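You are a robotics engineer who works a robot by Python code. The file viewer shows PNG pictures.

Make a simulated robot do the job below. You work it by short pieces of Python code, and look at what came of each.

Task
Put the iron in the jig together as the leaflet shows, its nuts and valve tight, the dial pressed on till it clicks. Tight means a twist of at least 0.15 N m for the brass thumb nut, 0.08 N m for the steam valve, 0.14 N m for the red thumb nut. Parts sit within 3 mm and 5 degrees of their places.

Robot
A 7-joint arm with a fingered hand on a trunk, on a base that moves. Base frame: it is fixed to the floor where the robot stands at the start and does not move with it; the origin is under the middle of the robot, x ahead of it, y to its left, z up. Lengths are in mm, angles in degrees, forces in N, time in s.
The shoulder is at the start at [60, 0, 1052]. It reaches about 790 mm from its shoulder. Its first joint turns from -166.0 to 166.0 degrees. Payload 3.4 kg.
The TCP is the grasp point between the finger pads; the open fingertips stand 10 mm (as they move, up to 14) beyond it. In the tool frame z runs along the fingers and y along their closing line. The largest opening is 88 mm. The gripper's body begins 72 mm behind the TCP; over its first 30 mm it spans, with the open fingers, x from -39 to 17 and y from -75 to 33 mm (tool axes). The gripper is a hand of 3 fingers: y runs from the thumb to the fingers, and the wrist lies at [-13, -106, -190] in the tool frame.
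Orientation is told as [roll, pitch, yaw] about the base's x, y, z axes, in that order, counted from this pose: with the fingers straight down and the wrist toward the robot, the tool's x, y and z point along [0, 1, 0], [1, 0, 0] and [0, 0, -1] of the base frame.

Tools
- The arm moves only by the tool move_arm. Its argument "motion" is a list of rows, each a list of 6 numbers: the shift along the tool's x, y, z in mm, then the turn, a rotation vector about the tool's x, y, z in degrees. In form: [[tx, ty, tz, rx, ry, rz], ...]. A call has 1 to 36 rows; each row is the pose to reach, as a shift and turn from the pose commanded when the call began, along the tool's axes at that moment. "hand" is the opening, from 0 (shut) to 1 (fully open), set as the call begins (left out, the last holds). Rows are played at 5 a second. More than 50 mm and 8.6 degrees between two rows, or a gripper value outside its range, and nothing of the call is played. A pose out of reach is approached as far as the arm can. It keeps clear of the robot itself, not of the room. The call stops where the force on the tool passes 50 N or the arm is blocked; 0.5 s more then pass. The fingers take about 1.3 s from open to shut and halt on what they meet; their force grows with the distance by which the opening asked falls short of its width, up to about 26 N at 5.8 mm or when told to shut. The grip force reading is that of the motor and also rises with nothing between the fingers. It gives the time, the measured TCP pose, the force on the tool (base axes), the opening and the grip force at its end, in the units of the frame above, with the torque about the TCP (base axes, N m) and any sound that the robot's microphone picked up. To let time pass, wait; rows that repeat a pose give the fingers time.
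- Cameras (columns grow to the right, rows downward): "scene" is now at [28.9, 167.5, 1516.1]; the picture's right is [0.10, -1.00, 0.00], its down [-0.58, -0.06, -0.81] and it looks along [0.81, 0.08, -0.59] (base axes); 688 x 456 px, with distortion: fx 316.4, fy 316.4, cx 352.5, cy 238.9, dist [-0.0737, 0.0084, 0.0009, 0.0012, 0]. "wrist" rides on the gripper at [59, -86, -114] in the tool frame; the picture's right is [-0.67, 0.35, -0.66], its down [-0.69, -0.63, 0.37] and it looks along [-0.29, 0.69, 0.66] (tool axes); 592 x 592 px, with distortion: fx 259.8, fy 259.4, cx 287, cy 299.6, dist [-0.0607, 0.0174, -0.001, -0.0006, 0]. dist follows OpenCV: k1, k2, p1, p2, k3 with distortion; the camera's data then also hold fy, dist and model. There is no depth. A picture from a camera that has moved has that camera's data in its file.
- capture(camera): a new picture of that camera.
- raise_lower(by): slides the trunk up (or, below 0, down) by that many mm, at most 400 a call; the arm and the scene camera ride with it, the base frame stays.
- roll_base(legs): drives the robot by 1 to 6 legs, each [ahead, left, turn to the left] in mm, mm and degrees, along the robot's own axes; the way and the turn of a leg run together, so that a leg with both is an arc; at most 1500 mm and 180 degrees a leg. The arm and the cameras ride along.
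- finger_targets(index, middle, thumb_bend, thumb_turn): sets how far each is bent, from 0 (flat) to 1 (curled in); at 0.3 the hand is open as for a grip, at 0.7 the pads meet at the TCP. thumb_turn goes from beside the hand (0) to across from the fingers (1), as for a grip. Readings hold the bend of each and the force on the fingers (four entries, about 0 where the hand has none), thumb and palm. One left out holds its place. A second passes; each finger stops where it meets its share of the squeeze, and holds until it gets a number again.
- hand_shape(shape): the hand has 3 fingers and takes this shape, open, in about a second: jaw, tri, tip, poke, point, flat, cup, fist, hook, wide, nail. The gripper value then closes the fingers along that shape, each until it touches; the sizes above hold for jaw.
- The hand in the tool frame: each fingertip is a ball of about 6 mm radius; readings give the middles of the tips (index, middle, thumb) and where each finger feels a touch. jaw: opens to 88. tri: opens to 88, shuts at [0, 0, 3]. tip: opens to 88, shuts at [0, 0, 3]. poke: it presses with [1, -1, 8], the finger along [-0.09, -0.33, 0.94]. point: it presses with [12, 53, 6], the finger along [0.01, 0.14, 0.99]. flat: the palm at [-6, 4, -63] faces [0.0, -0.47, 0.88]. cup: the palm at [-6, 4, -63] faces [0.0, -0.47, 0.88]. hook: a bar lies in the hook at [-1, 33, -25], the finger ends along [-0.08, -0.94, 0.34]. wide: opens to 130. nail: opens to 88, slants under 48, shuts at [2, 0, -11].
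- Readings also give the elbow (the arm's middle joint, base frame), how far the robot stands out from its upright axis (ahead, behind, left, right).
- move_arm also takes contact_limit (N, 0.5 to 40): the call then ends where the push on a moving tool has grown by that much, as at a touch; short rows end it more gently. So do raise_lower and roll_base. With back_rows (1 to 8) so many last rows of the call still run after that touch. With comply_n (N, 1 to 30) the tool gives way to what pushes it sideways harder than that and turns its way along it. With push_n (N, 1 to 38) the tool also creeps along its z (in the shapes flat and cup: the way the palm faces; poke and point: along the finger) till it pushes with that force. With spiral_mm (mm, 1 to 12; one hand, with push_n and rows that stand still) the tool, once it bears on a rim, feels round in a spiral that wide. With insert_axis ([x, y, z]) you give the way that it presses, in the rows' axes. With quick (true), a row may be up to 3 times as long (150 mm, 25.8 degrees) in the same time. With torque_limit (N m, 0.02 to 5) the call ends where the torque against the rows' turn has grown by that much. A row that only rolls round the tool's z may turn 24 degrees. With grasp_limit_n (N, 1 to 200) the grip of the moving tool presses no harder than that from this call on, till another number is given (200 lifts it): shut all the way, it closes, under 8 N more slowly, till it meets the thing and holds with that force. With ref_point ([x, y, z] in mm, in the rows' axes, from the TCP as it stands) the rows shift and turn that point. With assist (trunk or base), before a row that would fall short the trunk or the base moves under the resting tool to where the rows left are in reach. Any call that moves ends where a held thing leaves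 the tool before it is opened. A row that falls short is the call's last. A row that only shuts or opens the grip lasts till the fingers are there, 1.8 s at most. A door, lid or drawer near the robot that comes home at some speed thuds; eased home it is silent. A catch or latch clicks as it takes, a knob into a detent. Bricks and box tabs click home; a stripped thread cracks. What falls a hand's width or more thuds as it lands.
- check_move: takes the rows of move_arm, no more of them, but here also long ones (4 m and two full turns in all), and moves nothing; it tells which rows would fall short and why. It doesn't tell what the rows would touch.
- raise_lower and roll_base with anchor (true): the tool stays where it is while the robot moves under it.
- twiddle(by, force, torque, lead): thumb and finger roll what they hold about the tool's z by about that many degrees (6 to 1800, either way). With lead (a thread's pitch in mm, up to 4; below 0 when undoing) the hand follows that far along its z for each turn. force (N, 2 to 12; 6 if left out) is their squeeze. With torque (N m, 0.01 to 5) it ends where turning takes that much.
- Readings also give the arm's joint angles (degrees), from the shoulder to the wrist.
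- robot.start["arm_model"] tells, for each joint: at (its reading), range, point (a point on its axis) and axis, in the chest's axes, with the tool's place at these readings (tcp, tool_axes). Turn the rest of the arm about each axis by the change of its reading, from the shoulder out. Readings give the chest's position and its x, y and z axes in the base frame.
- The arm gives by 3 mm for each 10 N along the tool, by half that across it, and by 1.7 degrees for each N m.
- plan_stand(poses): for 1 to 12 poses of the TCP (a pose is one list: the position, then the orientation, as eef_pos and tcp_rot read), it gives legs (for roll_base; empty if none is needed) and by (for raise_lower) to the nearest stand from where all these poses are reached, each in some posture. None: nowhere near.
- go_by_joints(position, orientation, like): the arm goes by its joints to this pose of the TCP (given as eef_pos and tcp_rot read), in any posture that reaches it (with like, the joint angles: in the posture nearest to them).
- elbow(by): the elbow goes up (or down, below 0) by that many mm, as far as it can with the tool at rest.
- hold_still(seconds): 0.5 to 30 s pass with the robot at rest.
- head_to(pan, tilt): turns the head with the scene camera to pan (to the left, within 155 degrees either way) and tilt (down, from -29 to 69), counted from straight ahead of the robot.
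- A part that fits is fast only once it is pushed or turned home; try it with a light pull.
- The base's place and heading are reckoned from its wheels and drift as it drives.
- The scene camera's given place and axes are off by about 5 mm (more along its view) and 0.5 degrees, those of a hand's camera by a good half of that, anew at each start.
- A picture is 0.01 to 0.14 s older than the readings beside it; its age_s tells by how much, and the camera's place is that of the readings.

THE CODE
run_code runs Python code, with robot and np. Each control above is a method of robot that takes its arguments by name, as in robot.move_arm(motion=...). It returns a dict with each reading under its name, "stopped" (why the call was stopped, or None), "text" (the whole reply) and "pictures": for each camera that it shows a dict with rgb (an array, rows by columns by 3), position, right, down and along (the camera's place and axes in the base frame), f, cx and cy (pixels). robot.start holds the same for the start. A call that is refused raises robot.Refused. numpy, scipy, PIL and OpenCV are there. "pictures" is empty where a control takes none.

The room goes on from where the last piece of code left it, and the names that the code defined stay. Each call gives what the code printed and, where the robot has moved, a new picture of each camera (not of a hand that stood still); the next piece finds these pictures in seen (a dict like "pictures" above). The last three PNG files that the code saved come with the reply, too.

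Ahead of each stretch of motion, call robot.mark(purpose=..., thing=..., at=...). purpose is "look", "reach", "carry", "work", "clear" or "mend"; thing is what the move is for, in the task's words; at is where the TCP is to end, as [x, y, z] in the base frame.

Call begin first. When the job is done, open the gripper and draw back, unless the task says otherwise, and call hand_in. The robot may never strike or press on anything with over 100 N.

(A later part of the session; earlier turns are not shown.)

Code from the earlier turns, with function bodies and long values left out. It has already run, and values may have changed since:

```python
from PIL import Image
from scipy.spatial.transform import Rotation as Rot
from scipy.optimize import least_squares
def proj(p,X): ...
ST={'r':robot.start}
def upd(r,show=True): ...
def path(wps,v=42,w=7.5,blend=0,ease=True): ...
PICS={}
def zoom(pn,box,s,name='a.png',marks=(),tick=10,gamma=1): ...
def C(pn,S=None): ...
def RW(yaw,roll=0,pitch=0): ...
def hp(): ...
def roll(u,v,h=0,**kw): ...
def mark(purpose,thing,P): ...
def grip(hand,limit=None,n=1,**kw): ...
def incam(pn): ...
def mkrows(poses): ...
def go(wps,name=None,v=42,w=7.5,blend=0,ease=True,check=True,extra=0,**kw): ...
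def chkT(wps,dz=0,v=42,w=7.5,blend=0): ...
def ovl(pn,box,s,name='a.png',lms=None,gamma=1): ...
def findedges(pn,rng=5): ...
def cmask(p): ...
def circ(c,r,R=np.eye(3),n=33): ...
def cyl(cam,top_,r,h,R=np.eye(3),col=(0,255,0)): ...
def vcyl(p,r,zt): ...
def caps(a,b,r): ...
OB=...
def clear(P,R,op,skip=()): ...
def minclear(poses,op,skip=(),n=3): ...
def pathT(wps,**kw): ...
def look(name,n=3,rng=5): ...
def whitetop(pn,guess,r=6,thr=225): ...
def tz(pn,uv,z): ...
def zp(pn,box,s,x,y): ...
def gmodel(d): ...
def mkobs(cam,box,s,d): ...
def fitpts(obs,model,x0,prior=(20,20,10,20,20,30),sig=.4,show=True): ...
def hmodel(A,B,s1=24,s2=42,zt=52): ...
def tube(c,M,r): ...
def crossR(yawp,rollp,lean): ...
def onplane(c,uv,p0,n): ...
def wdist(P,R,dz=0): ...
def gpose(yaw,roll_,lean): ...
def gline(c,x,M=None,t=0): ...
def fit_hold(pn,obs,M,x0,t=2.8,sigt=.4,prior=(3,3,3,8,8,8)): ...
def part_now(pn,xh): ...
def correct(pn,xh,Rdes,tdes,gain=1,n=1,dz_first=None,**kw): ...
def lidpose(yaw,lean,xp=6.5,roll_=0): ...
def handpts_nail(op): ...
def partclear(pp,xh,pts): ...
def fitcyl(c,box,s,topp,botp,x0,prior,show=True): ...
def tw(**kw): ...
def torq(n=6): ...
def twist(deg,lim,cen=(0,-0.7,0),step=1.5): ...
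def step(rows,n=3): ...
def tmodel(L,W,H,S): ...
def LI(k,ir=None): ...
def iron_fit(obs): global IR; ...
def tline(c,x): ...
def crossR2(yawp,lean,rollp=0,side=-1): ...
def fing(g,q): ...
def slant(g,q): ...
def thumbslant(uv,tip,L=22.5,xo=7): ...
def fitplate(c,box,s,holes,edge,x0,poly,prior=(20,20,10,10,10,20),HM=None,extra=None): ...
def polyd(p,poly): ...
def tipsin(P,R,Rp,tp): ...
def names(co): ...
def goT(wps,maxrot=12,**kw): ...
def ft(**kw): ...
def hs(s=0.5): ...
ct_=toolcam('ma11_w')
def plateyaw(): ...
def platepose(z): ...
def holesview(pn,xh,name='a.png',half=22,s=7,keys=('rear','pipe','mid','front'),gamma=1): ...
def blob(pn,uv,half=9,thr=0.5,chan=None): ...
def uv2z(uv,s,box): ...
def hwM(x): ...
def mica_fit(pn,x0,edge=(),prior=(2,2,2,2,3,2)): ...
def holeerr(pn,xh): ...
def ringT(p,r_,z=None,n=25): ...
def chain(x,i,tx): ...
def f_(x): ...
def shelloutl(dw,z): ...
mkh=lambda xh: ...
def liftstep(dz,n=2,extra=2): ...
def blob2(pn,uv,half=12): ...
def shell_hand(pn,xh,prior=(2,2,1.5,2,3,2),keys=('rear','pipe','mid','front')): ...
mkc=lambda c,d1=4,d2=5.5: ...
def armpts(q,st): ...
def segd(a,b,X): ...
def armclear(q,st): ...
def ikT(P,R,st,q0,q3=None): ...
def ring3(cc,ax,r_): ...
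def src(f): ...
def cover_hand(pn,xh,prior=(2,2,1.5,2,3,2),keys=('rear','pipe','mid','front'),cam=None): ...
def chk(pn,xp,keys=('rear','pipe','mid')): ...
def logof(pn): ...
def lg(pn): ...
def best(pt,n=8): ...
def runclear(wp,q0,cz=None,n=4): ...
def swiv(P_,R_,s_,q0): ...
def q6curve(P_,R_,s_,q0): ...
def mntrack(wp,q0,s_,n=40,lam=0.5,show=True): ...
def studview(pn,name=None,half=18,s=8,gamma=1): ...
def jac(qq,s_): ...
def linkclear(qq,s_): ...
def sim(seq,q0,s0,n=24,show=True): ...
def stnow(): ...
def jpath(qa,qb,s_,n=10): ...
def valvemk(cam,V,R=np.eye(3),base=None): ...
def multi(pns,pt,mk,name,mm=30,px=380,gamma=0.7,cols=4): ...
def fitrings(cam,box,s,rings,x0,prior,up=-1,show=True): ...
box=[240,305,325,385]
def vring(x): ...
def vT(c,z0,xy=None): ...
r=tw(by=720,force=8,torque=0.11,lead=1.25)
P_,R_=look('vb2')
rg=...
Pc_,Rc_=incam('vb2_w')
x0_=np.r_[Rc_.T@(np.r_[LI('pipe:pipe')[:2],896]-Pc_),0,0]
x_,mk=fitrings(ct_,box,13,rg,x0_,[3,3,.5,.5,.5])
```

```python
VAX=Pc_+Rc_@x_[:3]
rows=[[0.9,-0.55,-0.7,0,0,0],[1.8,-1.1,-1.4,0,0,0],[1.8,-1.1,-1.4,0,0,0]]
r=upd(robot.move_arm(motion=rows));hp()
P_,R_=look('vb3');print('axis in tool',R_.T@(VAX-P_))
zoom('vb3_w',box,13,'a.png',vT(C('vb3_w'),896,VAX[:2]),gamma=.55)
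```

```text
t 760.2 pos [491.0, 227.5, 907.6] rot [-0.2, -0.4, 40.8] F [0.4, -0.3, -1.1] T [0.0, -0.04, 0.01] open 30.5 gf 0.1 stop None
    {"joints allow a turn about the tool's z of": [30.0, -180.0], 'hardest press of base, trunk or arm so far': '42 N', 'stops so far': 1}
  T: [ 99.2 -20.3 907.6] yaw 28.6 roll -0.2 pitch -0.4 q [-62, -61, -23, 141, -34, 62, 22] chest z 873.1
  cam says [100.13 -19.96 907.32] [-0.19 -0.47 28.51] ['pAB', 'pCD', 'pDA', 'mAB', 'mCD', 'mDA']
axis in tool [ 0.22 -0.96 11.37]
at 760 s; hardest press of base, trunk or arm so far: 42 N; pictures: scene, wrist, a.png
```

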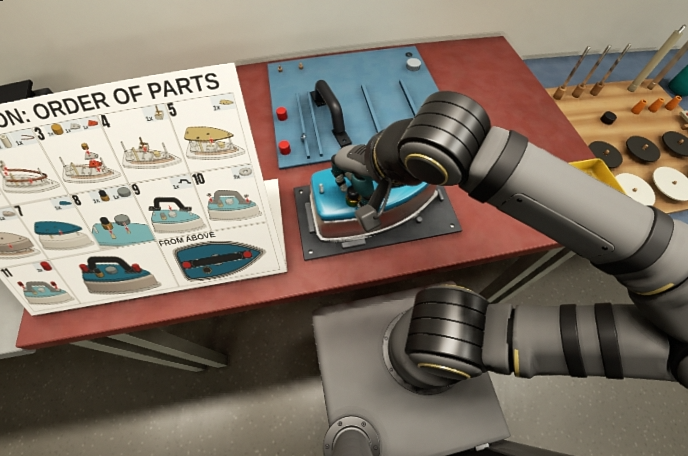

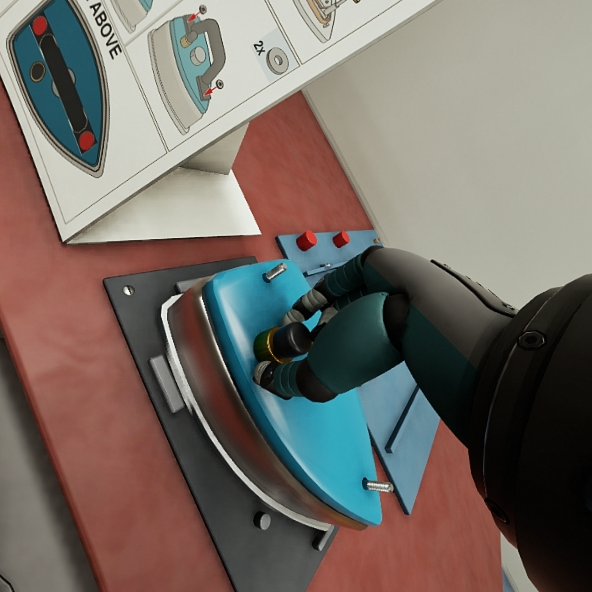

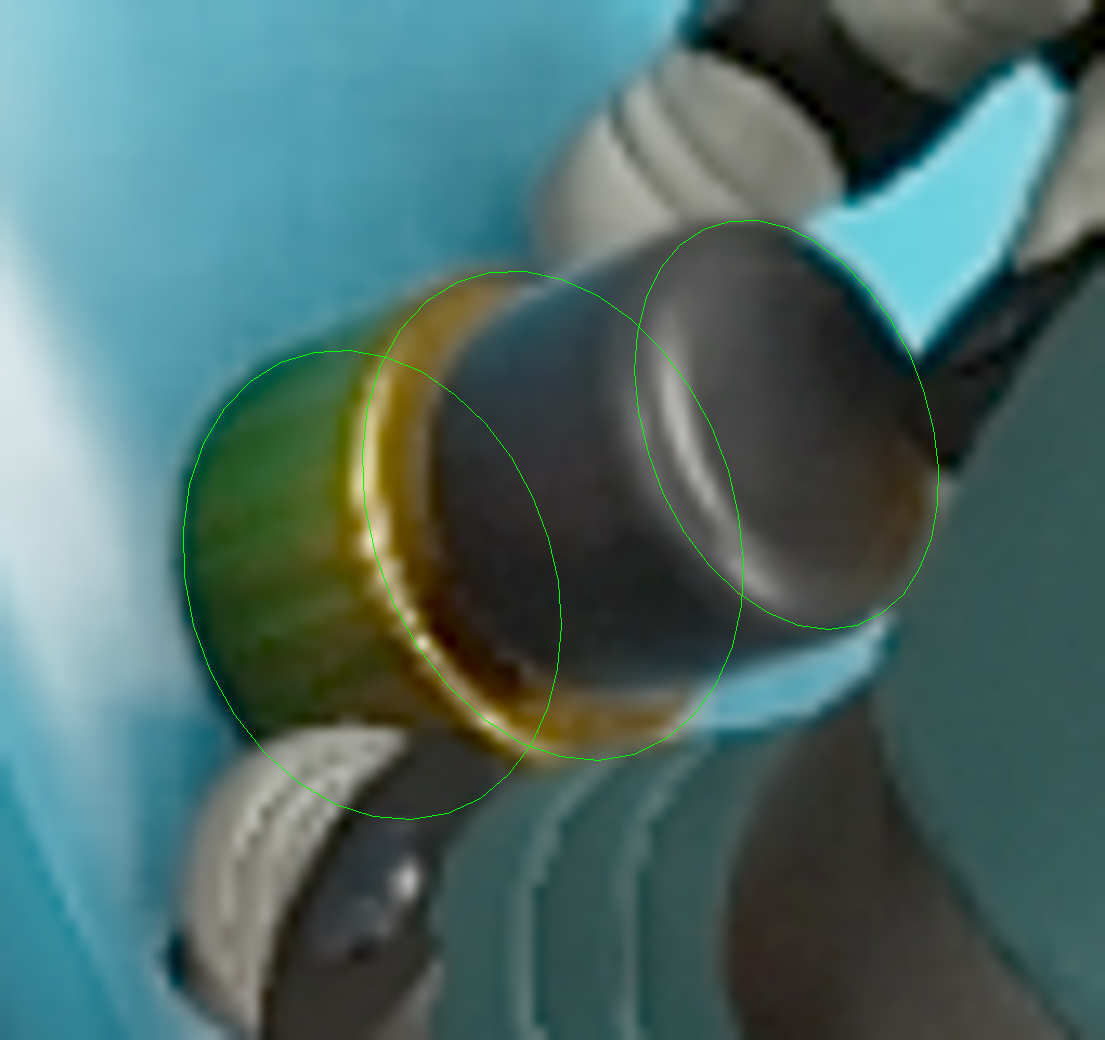

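```python
r=grip(0,limit=22,n=3);print(r.get('touch'),r['contact_force'],r['ft_torque'])
b0=torq(3)
r=twist(9,0.13,cen=(0.3,-1.1,0),step=1.5)
print(r['stopped'],r['ft_torque'])
b1=torq(5);print(ST['r']['fingertips'],ST['r']['finger forces'])
```

```text
t 762.2 pos [491.1, 227.7, 907.2] rot [-0.2, -0.5, 40.9] F [-1.4, -0.7, -0.3] T [0.06, -0.04, 0.01] open 15.4 gf 21.7 stop None
    {'mean force': [0.29, 0.18, 0.1], 'touch': [[-0.1, 8.3, 2.6], None, [0.6, -13.1, 1.2]], "joints allow a turn about the tool's z of": [30.0, -180.0], 'hardest press of base, trunk or arm so far': '42 N', 'stops so far': 1}
  tips [[0.7, 10.7, 2.4], [-6.8, -2.9, -45.9], [0.5, -16.8, 1.6]] ff [19.7, 0.0, 0.1, 0.1, 20.2, 0.1]
[[-0.1, 8.3, 2.6], None, [0.6, -13.1, 1.2]] [-1.4, -0.7, -0.3] [0.06, -0.04, 0.01]
  torque [ 0.02 -0.02 -0.01] sd [0.01 0.01 0.  ] F [-0.5  -0.6  -0.03]
t 764.8 pos [490.4, 228.9, 907.6] rot [-0.1, -0.7, 32.1] F [-1.1, -1.1, 0.5] T [0.01, -0.02, 0.09] open 14.9 gf 21.8 stop None
    {'touch': [[0.9, 8.1, 2.6], None, [-2.4, -13.4, 0.6]], "joints allow a turn about the tool's z of": [30.0, -190.0], 'hardest press of base, trunk or arm so far': '42 N', 'stops so far': 1}
  T: [ 98.9 -18.8 907.6] yaw 19.9 roll -0.1 pitch -0.7 q [-58, -58, -18, 142, -34, 61, 31] chest z 873.1
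   [[0.7, 10.7, 2.4], [-6.3, -2.8, -49.0], [-2.1, -17.4, 1.1]] [20.4, 0.0, 0.0, 0.0, 21.5, 0.0] [[0.9, 8.1, 2.6], None, [-2.4, -13.4, 0.6]]
None [0.01, -0.02, 0.09]
  torque [ 0.03 -0.01  0.11] sd [0.02 0.02 0.01] F [-0.64 -1.2   0.14]
[[1.0, 10.6, 2.6], [-6.3, -2.8, -49.0], [-0.6, -15.5, 2.0]] [20.3, 0.0, 0.0, 0.0, 22.2, 0.0]
at 767 s; hardest press of base, trunk or arm so far: 42 N; pictures: scene, wrist
```

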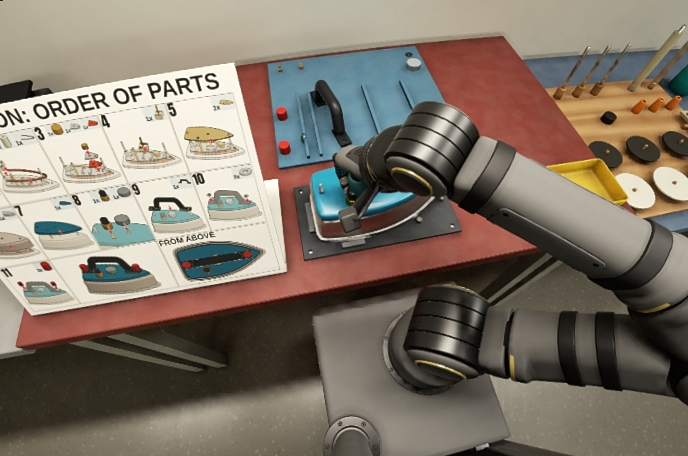

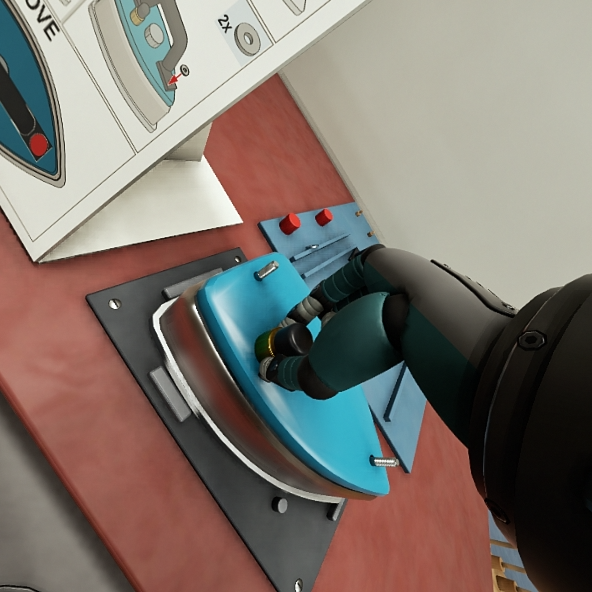

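```python
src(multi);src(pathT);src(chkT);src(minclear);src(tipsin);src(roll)
print(OB.keys() if isinstance(OB,dict) else type(OB))
DL=np.array([499.8,-250.7,841])
good=[]
for pn in PICS:
    if not pn.endswith('_w'): continue
    try:
        c_=C(pn);d_=DL-np.array(c_['position']);uv=proj(c_,DL)[0]
        if d_@np.array(c_['along'])>0 and 10<uv[0]<580 and 10<uv[1]<580: good.append((round(np.linalg.norm(d_)),pn,uv.round()))
    except Exception as e: pass
print(sorted(good,key=lambda x:x[0])[:25])
```

```text
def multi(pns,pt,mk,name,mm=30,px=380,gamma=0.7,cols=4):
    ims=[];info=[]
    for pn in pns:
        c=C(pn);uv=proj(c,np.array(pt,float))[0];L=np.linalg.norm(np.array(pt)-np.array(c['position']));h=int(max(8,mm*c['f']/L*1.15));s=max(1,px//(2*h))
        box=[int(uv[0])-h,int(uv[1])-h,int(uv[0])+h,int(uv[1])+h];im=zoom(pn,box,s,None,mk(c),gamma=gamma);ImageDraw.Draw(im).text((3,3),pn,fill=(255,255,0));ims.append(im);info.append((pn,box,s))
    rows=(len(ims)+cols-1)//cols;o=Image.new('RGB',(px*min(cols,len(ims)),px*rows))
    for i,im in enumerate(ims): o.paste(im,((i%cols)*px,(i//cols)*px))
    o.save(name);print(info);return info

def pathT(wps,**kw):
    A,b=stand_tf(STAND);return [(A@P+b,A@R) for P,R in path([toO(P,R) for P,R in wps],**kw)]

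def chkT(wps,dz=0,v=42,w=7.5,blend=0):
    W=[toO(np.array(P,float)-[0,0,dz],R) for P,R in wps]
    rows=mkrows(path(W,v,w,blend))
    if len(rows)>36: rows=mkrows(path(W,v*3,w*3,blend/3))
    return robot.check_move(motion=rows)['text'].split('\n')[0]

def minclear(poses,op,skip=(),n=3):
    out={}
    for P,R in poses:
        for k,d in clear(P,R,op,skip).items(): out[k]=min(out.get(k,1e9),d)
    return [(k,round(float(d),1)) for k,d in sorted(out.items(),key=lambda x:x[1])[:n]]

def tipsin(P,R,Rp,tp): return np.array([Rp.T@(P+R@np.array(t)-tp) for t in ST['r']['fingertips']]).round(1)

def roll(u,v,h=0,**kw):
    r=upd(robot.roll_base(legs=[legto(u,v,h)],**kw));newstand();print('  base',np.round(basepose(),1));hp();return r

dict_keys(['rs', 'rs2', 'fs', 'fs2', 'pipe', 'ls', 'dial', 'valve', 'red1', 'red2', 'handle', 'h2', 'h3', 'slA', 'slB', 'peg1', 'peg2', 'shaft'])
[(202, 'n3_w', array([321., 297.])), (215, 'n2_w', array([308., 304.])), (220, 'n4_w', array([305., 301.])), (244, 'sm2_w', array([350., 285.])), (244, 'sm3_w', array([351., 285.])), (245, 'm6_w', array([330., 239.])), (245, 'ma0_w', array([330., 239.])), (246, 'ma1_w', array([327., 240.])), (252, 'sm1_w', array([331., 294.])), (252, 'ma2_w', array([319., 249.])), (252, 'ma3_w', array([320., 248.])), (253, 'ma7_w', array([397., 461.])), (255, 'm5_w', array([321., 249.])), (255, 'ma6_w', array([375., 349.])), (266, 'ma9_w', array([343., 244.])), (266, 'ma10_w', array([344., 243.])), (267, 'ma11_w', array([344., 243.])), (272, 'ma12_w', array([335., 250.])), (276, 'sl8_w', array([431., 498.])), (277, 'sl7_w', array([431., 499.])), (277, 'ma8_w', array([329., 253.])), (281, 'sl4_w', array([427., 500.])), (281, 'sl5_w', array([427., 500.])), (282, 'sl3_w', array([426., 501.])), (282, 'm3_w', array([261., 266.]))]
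at 767 s; hardest press of base, trunk or arm so far: 42 N; pictures: none, as the robot has not moved
```

```python
mkd=lambda c:cyl(c,DL,15.5,12.8)
multi(['m6_w','ma1_w','ma2_w','ma7_w','m5_w','ma6_w','sl8_w','m3_w'],DL-[0,0,6],mkd,'a.png',mm=26,px=380,gamma=1)
zoom('vb3_w',[0,0,260,190],5,'b.png')
print([k for k in PICS if k.startswith('lf')],[ (k,PICS[k]['rgb'].shape) for k in PICS if k.startswith('lf')])
print(OB['dial'],OB['shaft'])
```

```text
[('m6_w', [293, 211, 355, 273], 6), ('ma1_w', [291, 212, 353, 274], 6), ('ma2_w', [284, 221, 344, 281], 6), ('ma7_w', [359, 430, 419, 490], 6), ('m5_w', [286, 222, 346, 282], 6), ('ma6_w', [339, 320, 399, 380], 6), ('sl8_w', [396, 470, 450, 524], 7), ('m3_w', [230, 241, 284, 295], 7)]
['lf9_s'] [('lf9_s', (456, 688, 3))]
('c', array([ 499.77, -250.72]), 16, 841) ('c', array([125.49, -52.56]), 3, 902.5)
at 767 s; hardest press of base, trunk or arm so far: 42 N; pictures: a.png, b.png
```

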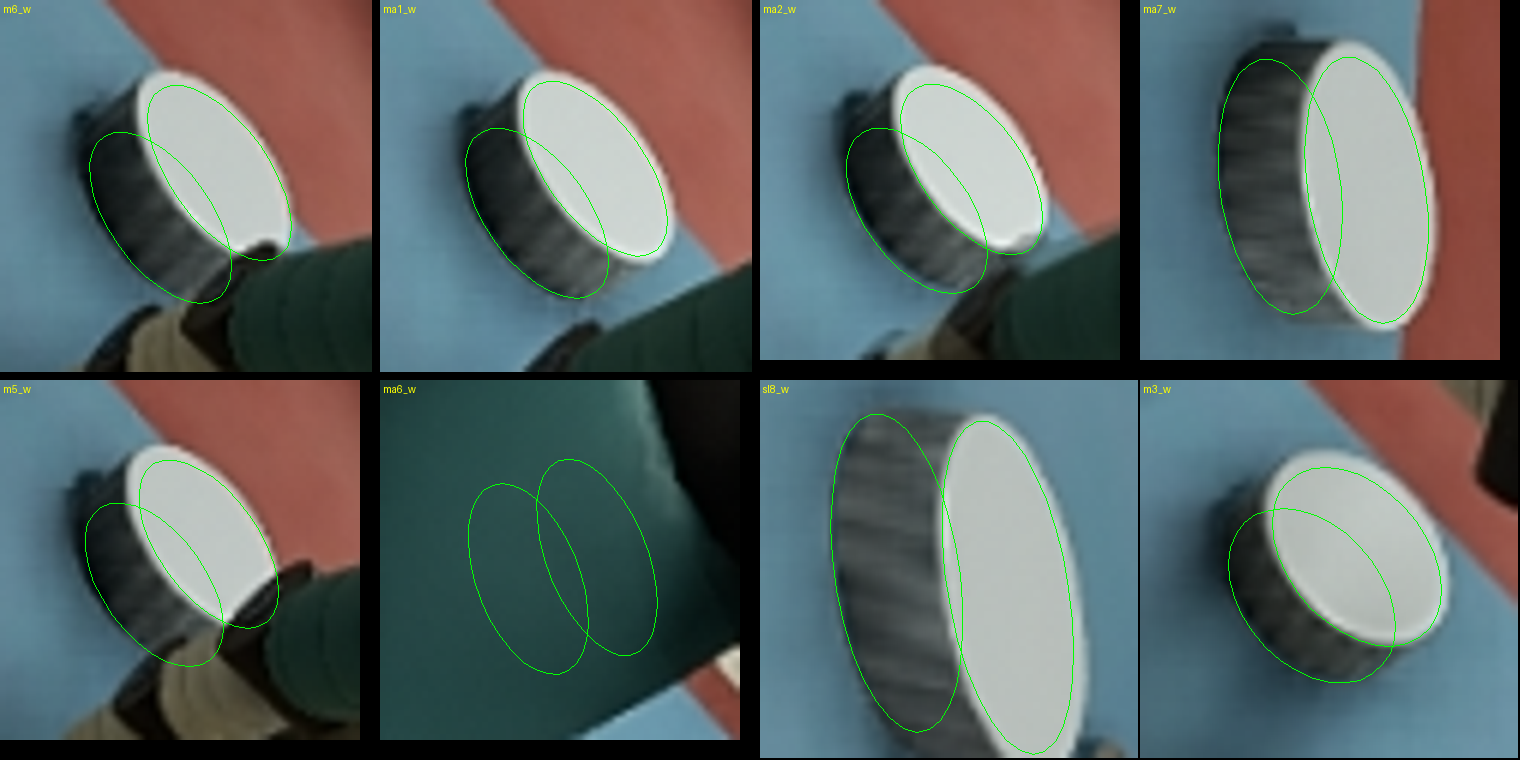

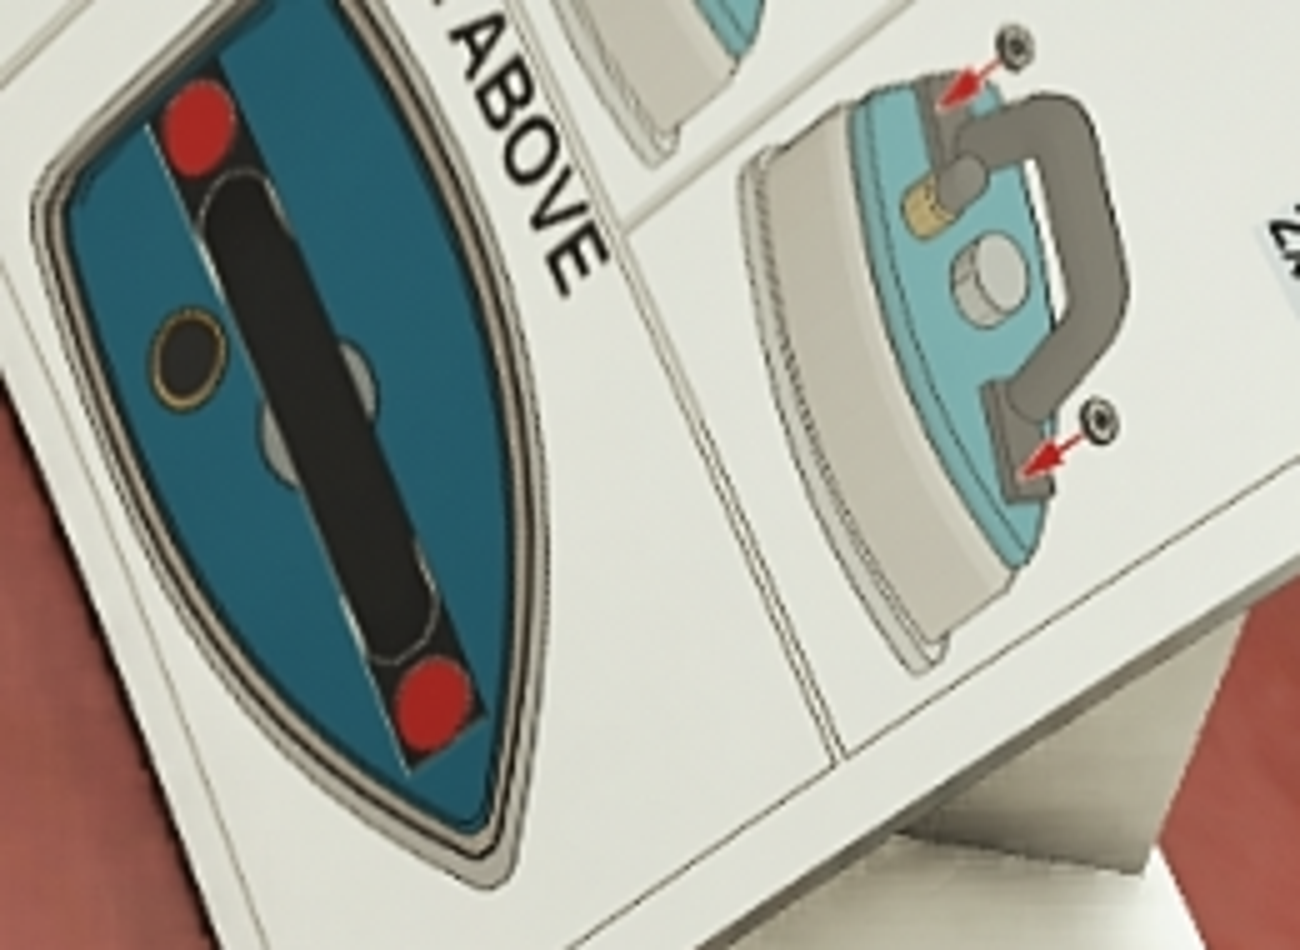

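```python
info=multi(['ma1_w','ma7_w','m3_w','sl8_w','ma11_w','sl4_w'],DL-[0,0,6],lambda c:[],'a.png',mm=30,px=560,gamma=.55,cols=3)
for pn in ['ma1_w','ma7_w','m3_w','sl8_w','ma11_w','sl4_w']: print(pn,np.round(C(pn)['position']))
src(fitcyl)
```

```text
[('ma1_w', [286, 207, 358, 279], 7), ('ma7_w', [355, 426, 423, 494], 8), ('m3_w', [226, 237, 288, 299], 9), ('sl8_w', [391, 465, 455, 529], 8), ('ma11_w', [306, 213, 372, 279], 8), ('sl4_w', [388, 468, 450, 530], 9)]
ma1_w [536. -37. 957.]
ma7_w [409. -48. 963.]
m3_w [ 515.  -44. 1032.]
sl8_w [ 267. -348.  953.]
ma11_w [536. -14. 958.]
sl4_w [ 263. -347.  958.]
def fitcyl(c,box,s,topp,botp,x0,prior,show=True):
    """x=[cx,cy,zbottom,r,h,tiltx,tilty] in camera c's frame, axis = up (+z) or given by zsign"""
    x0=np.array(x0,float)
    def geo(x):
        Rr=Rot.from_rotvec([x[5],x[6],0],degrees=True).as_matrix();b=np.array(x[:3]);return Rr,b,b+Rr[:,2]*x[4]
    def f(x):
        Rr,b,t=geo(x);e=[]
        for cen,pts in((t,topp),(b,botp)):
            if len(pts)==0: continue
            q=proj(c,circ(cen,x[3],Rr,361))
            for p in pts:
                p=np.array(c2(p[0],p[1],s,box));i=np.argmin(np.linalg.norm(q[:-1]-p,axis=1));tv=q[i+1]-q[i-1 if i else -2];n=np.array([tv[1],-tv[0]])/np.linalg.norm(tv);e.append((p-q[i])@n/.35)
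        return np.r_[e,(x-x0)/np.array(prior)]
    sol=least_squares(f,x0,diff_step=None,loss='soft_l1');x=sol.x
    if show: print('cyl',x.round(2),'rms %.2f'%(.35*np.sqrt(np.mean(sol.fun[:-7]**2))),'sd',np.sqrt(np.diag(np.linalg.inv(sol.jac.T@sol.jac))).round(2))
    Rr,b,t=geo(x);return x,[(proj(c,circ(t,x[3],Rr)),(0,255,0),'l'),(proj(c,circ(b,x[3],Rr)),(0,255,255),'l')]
at 767 s; hardest press of base, trunk or arm so far: 42 N; pictures: a.png
```

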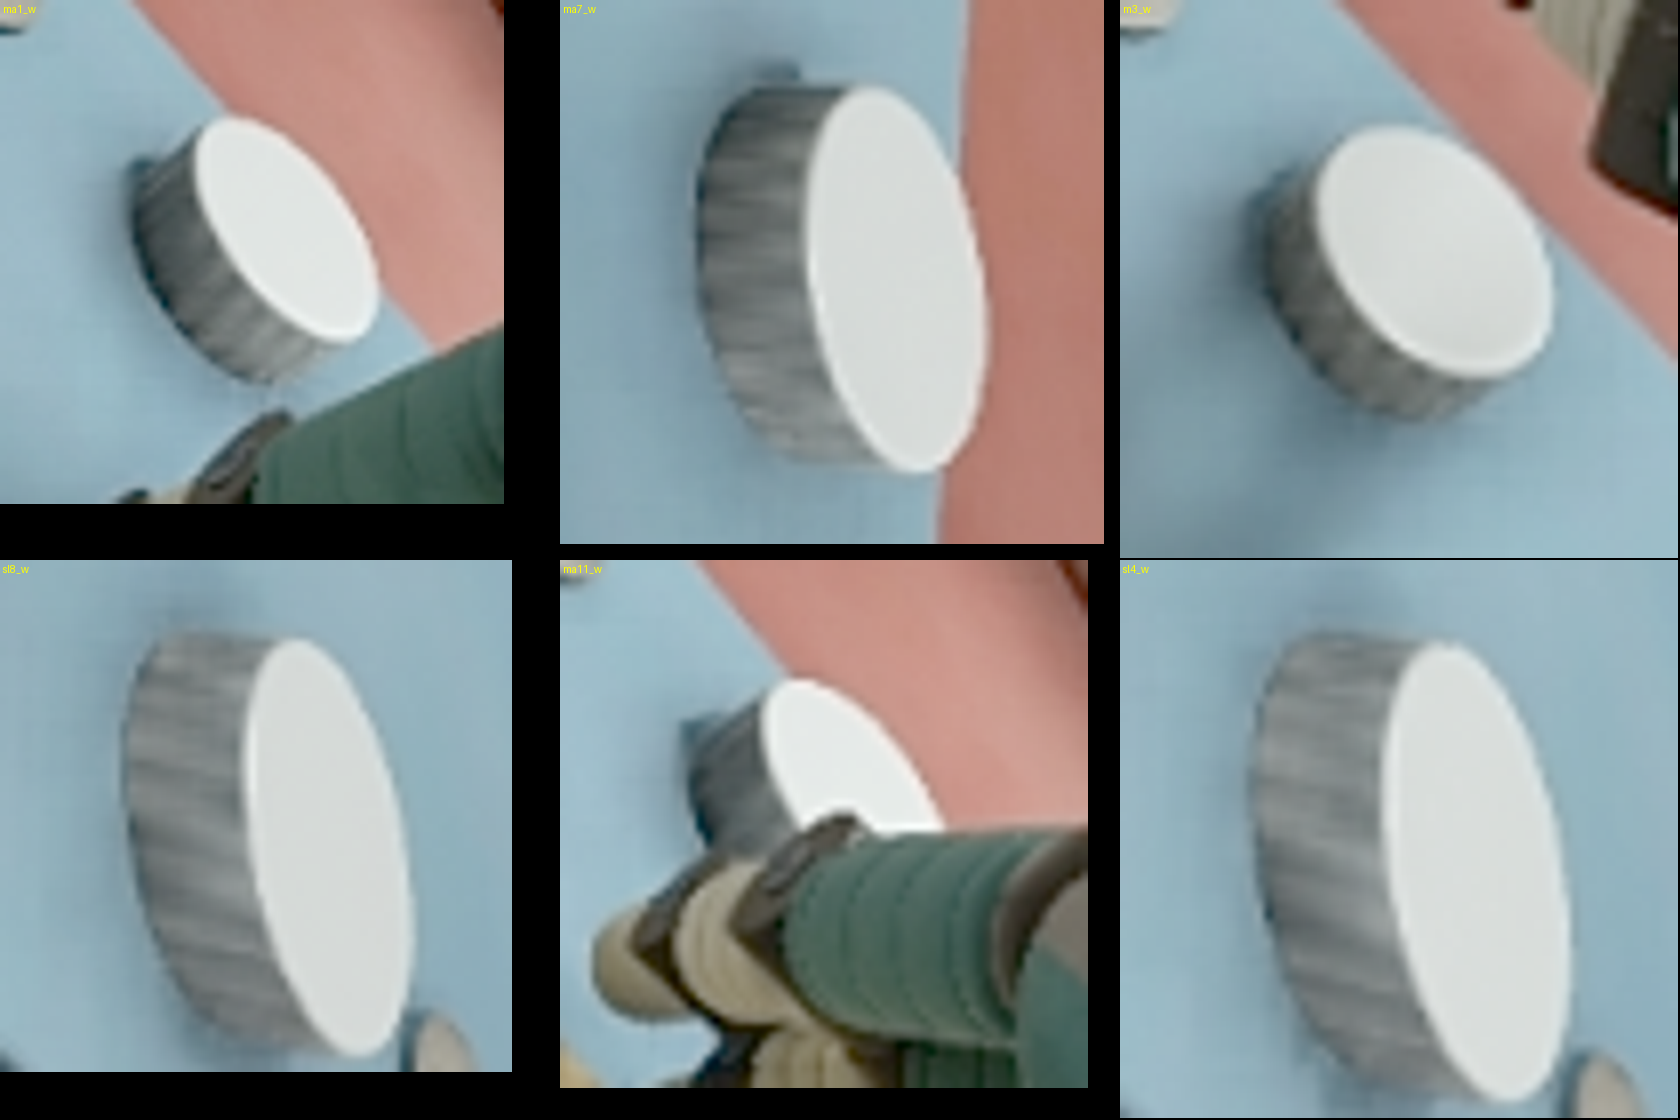

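```python
import cv2
def brightring(pn,pt,h=34,up=6,thr=None):
    c=C(pn);uv=proj(c,np.array(pt,float))[0];x0,y0=int(uv[0])-h,int(uv[1])-h
    a=PICS[pn]['rgb'][y0:y0+2*h,x0:x0+2*h].astype(float).min(2);a=cv2.resize(a,None,fx=up,fy=up,interpolation=cv2.INTER_CUBIC)
    ci=a[h*up-6:h*up+6,h*up-6:h*up+6].mean();t=ci*0.68 if thr is None else thr
    n,lab=cv2.connectedComponents((a>t).astype('u1'));mk_=(lab==lab[h*up,h*up]).astype('u1')
    cs=max(cv2.findContours(mk_,cv2.RETR_EXTERNAL,cv2.CHAIN_APPROX_NONE)[0],key=len)[:,0,:][::12]
    return (cs+.5)/up-.5+[x0,y0]
obs_=[(C(pn),brightring(pn,DL+[1,0,1])) for pn in ['ma1_w','ma7_w','m3_w','sl8_w','sl4_w']]
def fd(x):
    Rr=Rot.from_rotvec([x[4],x[5],0],degrees=True).as_matrix();e=[]
    for c,pts in obs_:
        q=proj(c,circ(x[:3],x[3],Rr,361))
        for p in pts:
            i=np.argmin(np.linalg.norm(q[:-1]-p,axis=1));tv=q[i+1]-q[i-1 if i else -2];n=np.array([tv[1],-tv[0]])/np.linalg.norm(tv);e.append((p-q[i])@n)
    return np.array(e)
so_=least_squares(fd,[500,-250.7,842,17,0,0],loss='soft_l1',f_scale=.5,x_scale=1,diff_step=1e-5);print(so_.x.round(2),np.std(so_.fun))
xd_=so_.x;Rr_=Rot.from_rotvec([xd_[4],xd_[5],0],degrees=True).as_matrix()
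multi(['ma1_w','ma7_w','m3_w','sl8_w','ma11_w','sl4_w'],DL-[0,0,6],lambda c:cyl(c,xd_[:3],xd_[3],12,Rr_),'a.png',mm=30,px=560,gamma=.55,cols=3)
```

```text
[ 500.35 -250.99  841.26   16.9     0.09   -0.78] 0.3968231634934945
[('ma1_w', [286, 207, 358, 279], 7), ('ma7_w', [355, 426, 423, 494], 8), ('m3_w', [226, 237, 288, 299], 9), ('sl8_w', [391, 465, 455, 529], 8), ('ma11_w', [306, 213, 372, 279], 8), ('sl4_w', [388, 468, 450, 530], 9)]
at 767 s; hardest press of base, trunk or arm so far: 42 N; pictures: a.png
```

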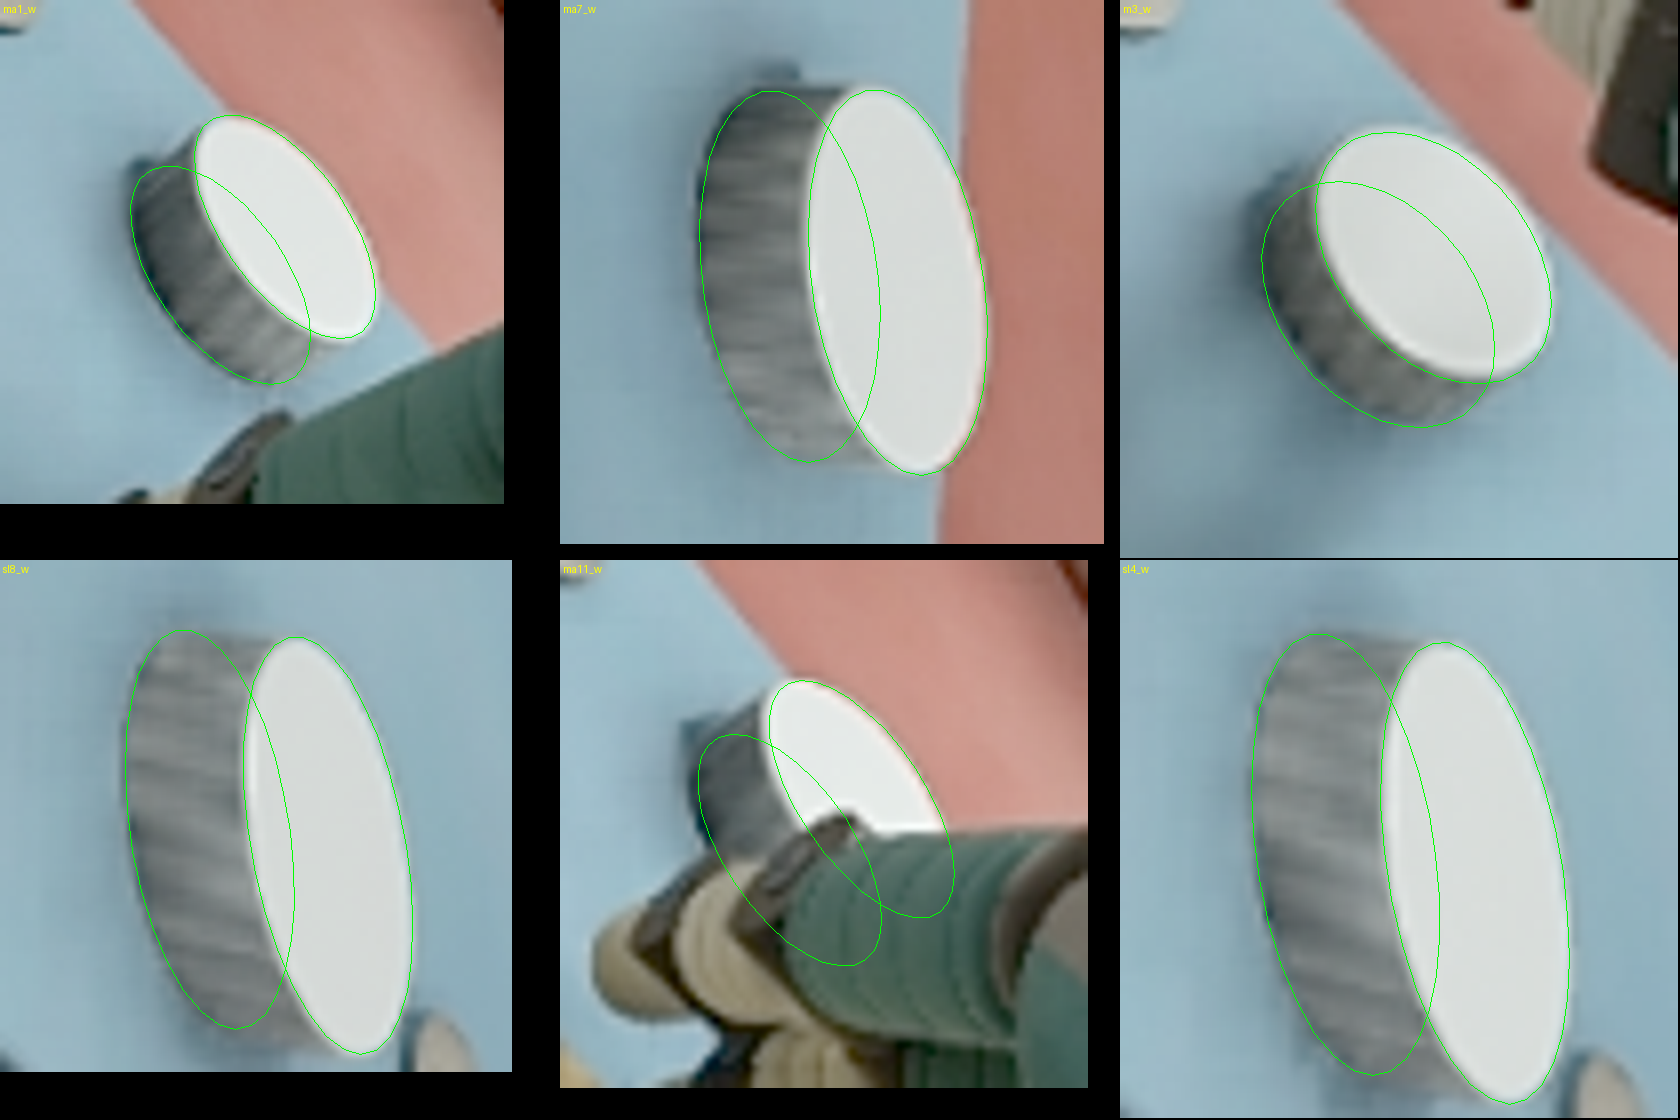

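```python
ims=[]
def gridmk(c,z=828.2):
    mk=[]
    for u_ in (510,520,530): mk.append((proj(c,np.array([[u_,v_,z] for v_ in np.linspace(-275,-225,11)])),(255,255,0),'l'))
    for v_ in (-270,-260,-250,-240,-230): mk.append((proj(c,np.array([[u_,v_,z] for u_ in np.linspace(505,535,7)])),(255,0,0),'l'))
    return mk
def enh(pn,box,s,lo,hi,mk=()):
    p=dict(PICS[pn]);a=np.clip((p['rgb'].astype(float)-lo)/(hi-lo),0,1)*255;p['rgb']=a.astype('u1');return zoom(p,box,s,None,mk)
o=Image.new('RGB',(1680,1120))
for i,pn in enumerate(['ma1_w','ma7_w','m3_w','sl8_w','ma11_w','sl4_w']):
    c=C(pn);uv=proj(c,np.array([517,-251,830.]))[0];h=28
    o.paste(enh(pn,[int(uv[0])-h,int(uv[1])-h,int(uv[0])+h,int(uv[1])+h],10,10,170,gridmk(c)),((i%3)*560,(i//3)*560))
o.save('a.png')
```

```text
at 767 s; hardest press of base, trunk or arm so far: 42 N; pictures: a.png
```

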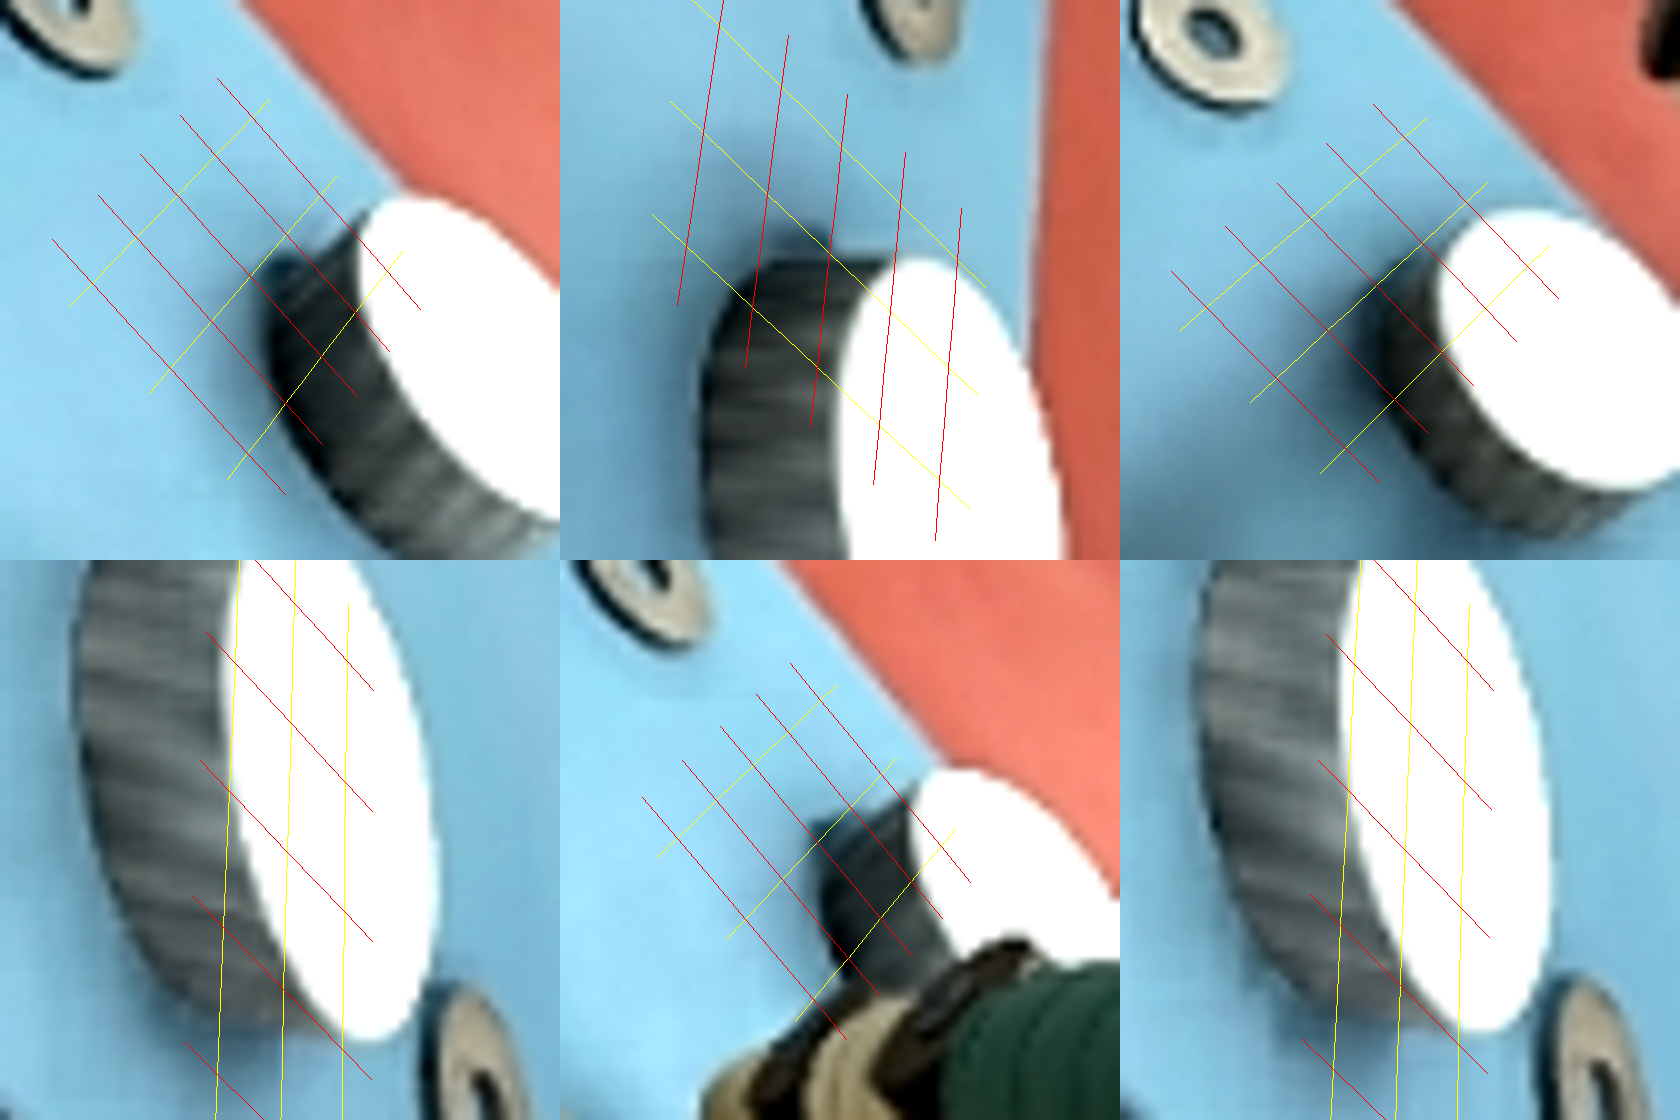

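```python
DL=np.array([500.35,-251.0,841.3])
q_=np.array(ST['r']['joint angles']);s_=stnow()
for yw in (-15,-25,-5):
    print(yw)
    qq=sim([((99,-19,955),RW(20,0,0)),((300,-135,945),RW(3,0,0)),((500,-251,875),RW(yw,0,0)),((500,-251,840),None),((500,-251,870),None),((300,-150,945),RW(0,0,0)),((126,-54,935),RW(10,0,0)),((126,-54,907),None)],q_,s_)
    print(chkT([((99,-19,955),RW(20,0,0)),((300,-135,945),RW(3,0,0)),((500,-251,875),RW(yw,0,0)),((500,-251,838),RW(yw,0,0))]))
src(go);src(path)
```

```text
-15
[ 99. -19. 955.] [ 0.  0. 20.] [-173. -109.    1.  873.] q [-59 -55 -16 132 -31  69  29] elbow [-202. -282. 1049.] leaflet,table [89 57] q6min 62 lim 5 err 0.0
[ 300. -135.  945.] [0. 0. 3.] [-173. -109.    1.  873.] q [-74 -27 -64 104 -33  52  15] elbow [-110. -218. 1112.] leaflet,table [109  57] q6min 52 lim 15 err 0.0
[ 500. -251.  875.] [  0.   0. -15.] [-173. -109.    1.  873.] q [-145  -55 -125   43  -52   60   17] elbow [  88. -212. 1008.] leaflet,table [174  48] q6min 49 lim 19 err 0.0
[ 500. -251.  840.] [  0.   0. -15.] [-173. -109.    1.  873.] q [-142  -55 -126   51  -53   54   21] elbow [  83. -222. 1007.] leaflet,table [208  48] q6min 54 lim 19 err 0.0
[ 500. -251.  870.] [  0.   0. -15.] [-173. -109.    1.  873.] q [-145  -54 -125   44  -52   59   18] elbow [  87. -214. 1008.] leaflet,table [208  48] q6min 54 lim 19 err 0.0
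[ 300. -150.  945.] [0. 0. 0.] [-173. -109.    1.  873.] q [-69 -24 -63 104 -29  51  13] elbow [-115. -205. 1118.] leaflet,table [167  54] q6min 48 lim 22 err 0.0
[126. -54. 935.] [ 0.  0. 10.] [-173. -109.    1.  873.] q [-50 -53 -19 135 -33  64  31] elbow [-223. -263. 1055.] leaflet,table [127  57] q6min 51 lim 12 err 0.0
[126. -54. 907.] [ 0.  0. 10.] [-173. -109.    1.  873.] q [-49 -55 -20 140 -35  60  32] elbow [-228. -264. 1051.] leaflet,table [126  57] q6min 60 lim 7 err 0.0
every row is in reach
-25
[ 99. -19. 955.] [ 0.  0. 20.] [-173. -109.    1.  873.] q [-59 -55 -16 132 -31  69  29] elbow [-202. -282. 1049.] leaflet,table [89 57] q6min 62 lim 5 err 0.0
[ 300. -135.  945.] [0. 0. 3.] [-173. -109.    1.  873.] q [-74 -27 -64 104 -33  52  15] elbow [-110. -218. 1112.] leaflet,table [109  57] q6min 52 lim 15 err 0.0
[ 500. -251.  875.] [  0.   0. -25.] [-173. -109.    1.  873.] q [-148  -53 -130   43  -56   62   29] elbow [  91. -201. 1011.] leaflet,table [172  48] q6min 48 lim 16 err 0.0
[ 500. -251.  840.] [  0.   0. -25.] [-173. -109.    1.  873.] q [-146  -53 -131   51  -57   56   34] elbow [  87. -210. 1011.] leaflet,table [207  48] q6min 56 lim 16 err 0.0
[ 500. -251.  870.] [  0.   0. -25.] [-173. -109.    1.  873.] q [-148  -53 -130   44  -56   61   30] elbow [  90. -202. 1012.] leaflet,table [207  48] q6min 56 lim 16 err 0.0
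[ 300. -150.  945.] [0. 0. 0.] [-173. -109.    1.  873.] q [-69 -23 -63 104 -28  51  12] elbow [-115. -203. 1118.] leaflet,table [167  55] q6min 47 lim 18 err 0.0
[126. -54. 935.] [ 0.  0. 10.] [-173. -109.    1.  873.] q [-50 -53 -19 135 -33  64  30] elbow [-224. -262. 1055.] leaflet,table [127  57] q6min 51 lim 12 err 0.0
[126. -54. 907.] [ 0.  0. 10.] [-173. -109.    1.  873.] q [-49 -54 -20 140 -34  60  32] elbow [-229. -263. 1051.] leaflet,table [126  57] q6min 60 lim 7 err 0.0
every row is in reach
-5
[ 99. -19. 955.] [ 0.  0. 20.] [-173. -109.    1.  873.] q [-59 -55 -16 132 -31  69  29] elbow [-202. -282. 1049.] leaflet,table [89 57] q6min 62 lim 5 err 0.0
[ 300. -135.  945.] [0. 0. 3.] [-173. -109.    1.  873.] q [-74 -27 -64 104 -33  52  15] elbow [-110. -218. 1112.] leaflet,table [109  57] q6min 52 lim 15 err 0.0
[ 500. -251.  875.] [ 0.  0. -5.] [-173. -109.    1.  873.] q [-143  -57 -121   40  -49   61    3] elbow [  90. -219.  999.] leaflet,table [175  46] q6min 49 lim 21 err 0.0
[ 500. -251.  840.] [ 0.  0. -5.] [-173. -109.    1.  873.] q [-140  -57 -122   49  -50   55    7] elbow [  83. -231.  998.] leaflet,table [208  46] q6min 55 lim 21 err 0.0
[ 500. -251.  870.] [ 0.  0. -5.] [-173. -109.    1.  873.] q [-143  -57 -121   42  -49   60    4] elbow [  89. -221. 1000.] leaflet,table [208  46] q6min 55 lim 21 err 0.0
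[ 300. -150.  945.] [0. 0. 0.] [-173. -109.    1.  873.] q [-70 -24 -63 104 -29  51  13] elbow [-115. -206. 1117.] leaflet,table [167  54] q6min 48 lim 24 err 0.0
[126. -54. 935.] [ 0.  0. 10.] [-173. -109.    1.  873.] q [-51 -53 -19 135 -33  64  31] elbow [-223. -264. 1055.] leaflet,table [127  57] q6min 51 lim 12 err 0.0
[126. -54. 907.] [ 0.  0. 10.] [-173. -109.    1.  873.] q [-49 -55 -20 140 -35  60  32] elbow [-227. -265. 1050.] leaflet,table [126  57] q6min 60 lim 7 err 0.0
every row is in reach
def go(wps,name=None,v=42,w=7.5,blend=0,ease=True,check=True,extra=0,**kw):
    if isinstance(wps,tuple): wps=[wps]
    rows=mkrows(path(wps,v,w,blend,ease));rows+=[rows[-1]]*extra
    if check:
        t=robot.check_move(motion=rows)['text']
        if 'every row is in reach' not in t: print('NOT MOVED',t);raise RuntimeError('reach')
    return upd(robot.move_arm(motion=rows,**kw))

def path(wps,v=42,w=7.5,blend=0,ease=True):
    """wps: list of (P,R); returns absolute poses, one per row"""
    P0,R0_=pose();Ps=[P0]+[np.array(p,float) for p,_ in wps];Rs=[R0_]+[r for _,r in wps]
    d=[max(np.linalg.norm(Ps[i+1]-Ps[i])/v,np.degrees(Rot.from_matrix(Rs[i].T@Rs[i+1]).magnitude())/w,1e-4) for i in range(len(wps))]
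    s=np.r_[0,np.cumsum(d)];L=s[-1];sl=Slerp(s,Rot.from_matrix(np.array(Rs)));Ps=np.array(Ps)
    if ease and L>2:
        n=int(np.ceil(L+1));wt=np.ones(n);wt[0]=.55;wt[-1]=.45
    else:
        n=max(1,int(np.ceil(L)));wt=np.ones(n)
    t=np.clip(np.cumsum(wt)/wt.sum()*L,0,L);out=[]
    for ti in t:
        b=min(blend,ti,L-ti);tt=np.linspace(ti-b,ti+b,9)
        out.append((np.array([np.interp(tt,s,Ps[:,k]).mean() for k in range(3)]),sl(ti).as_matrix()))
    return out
at 767 s; hardest press of base, trunk or arm so far: 42 N; pictures: scene, wrist
```

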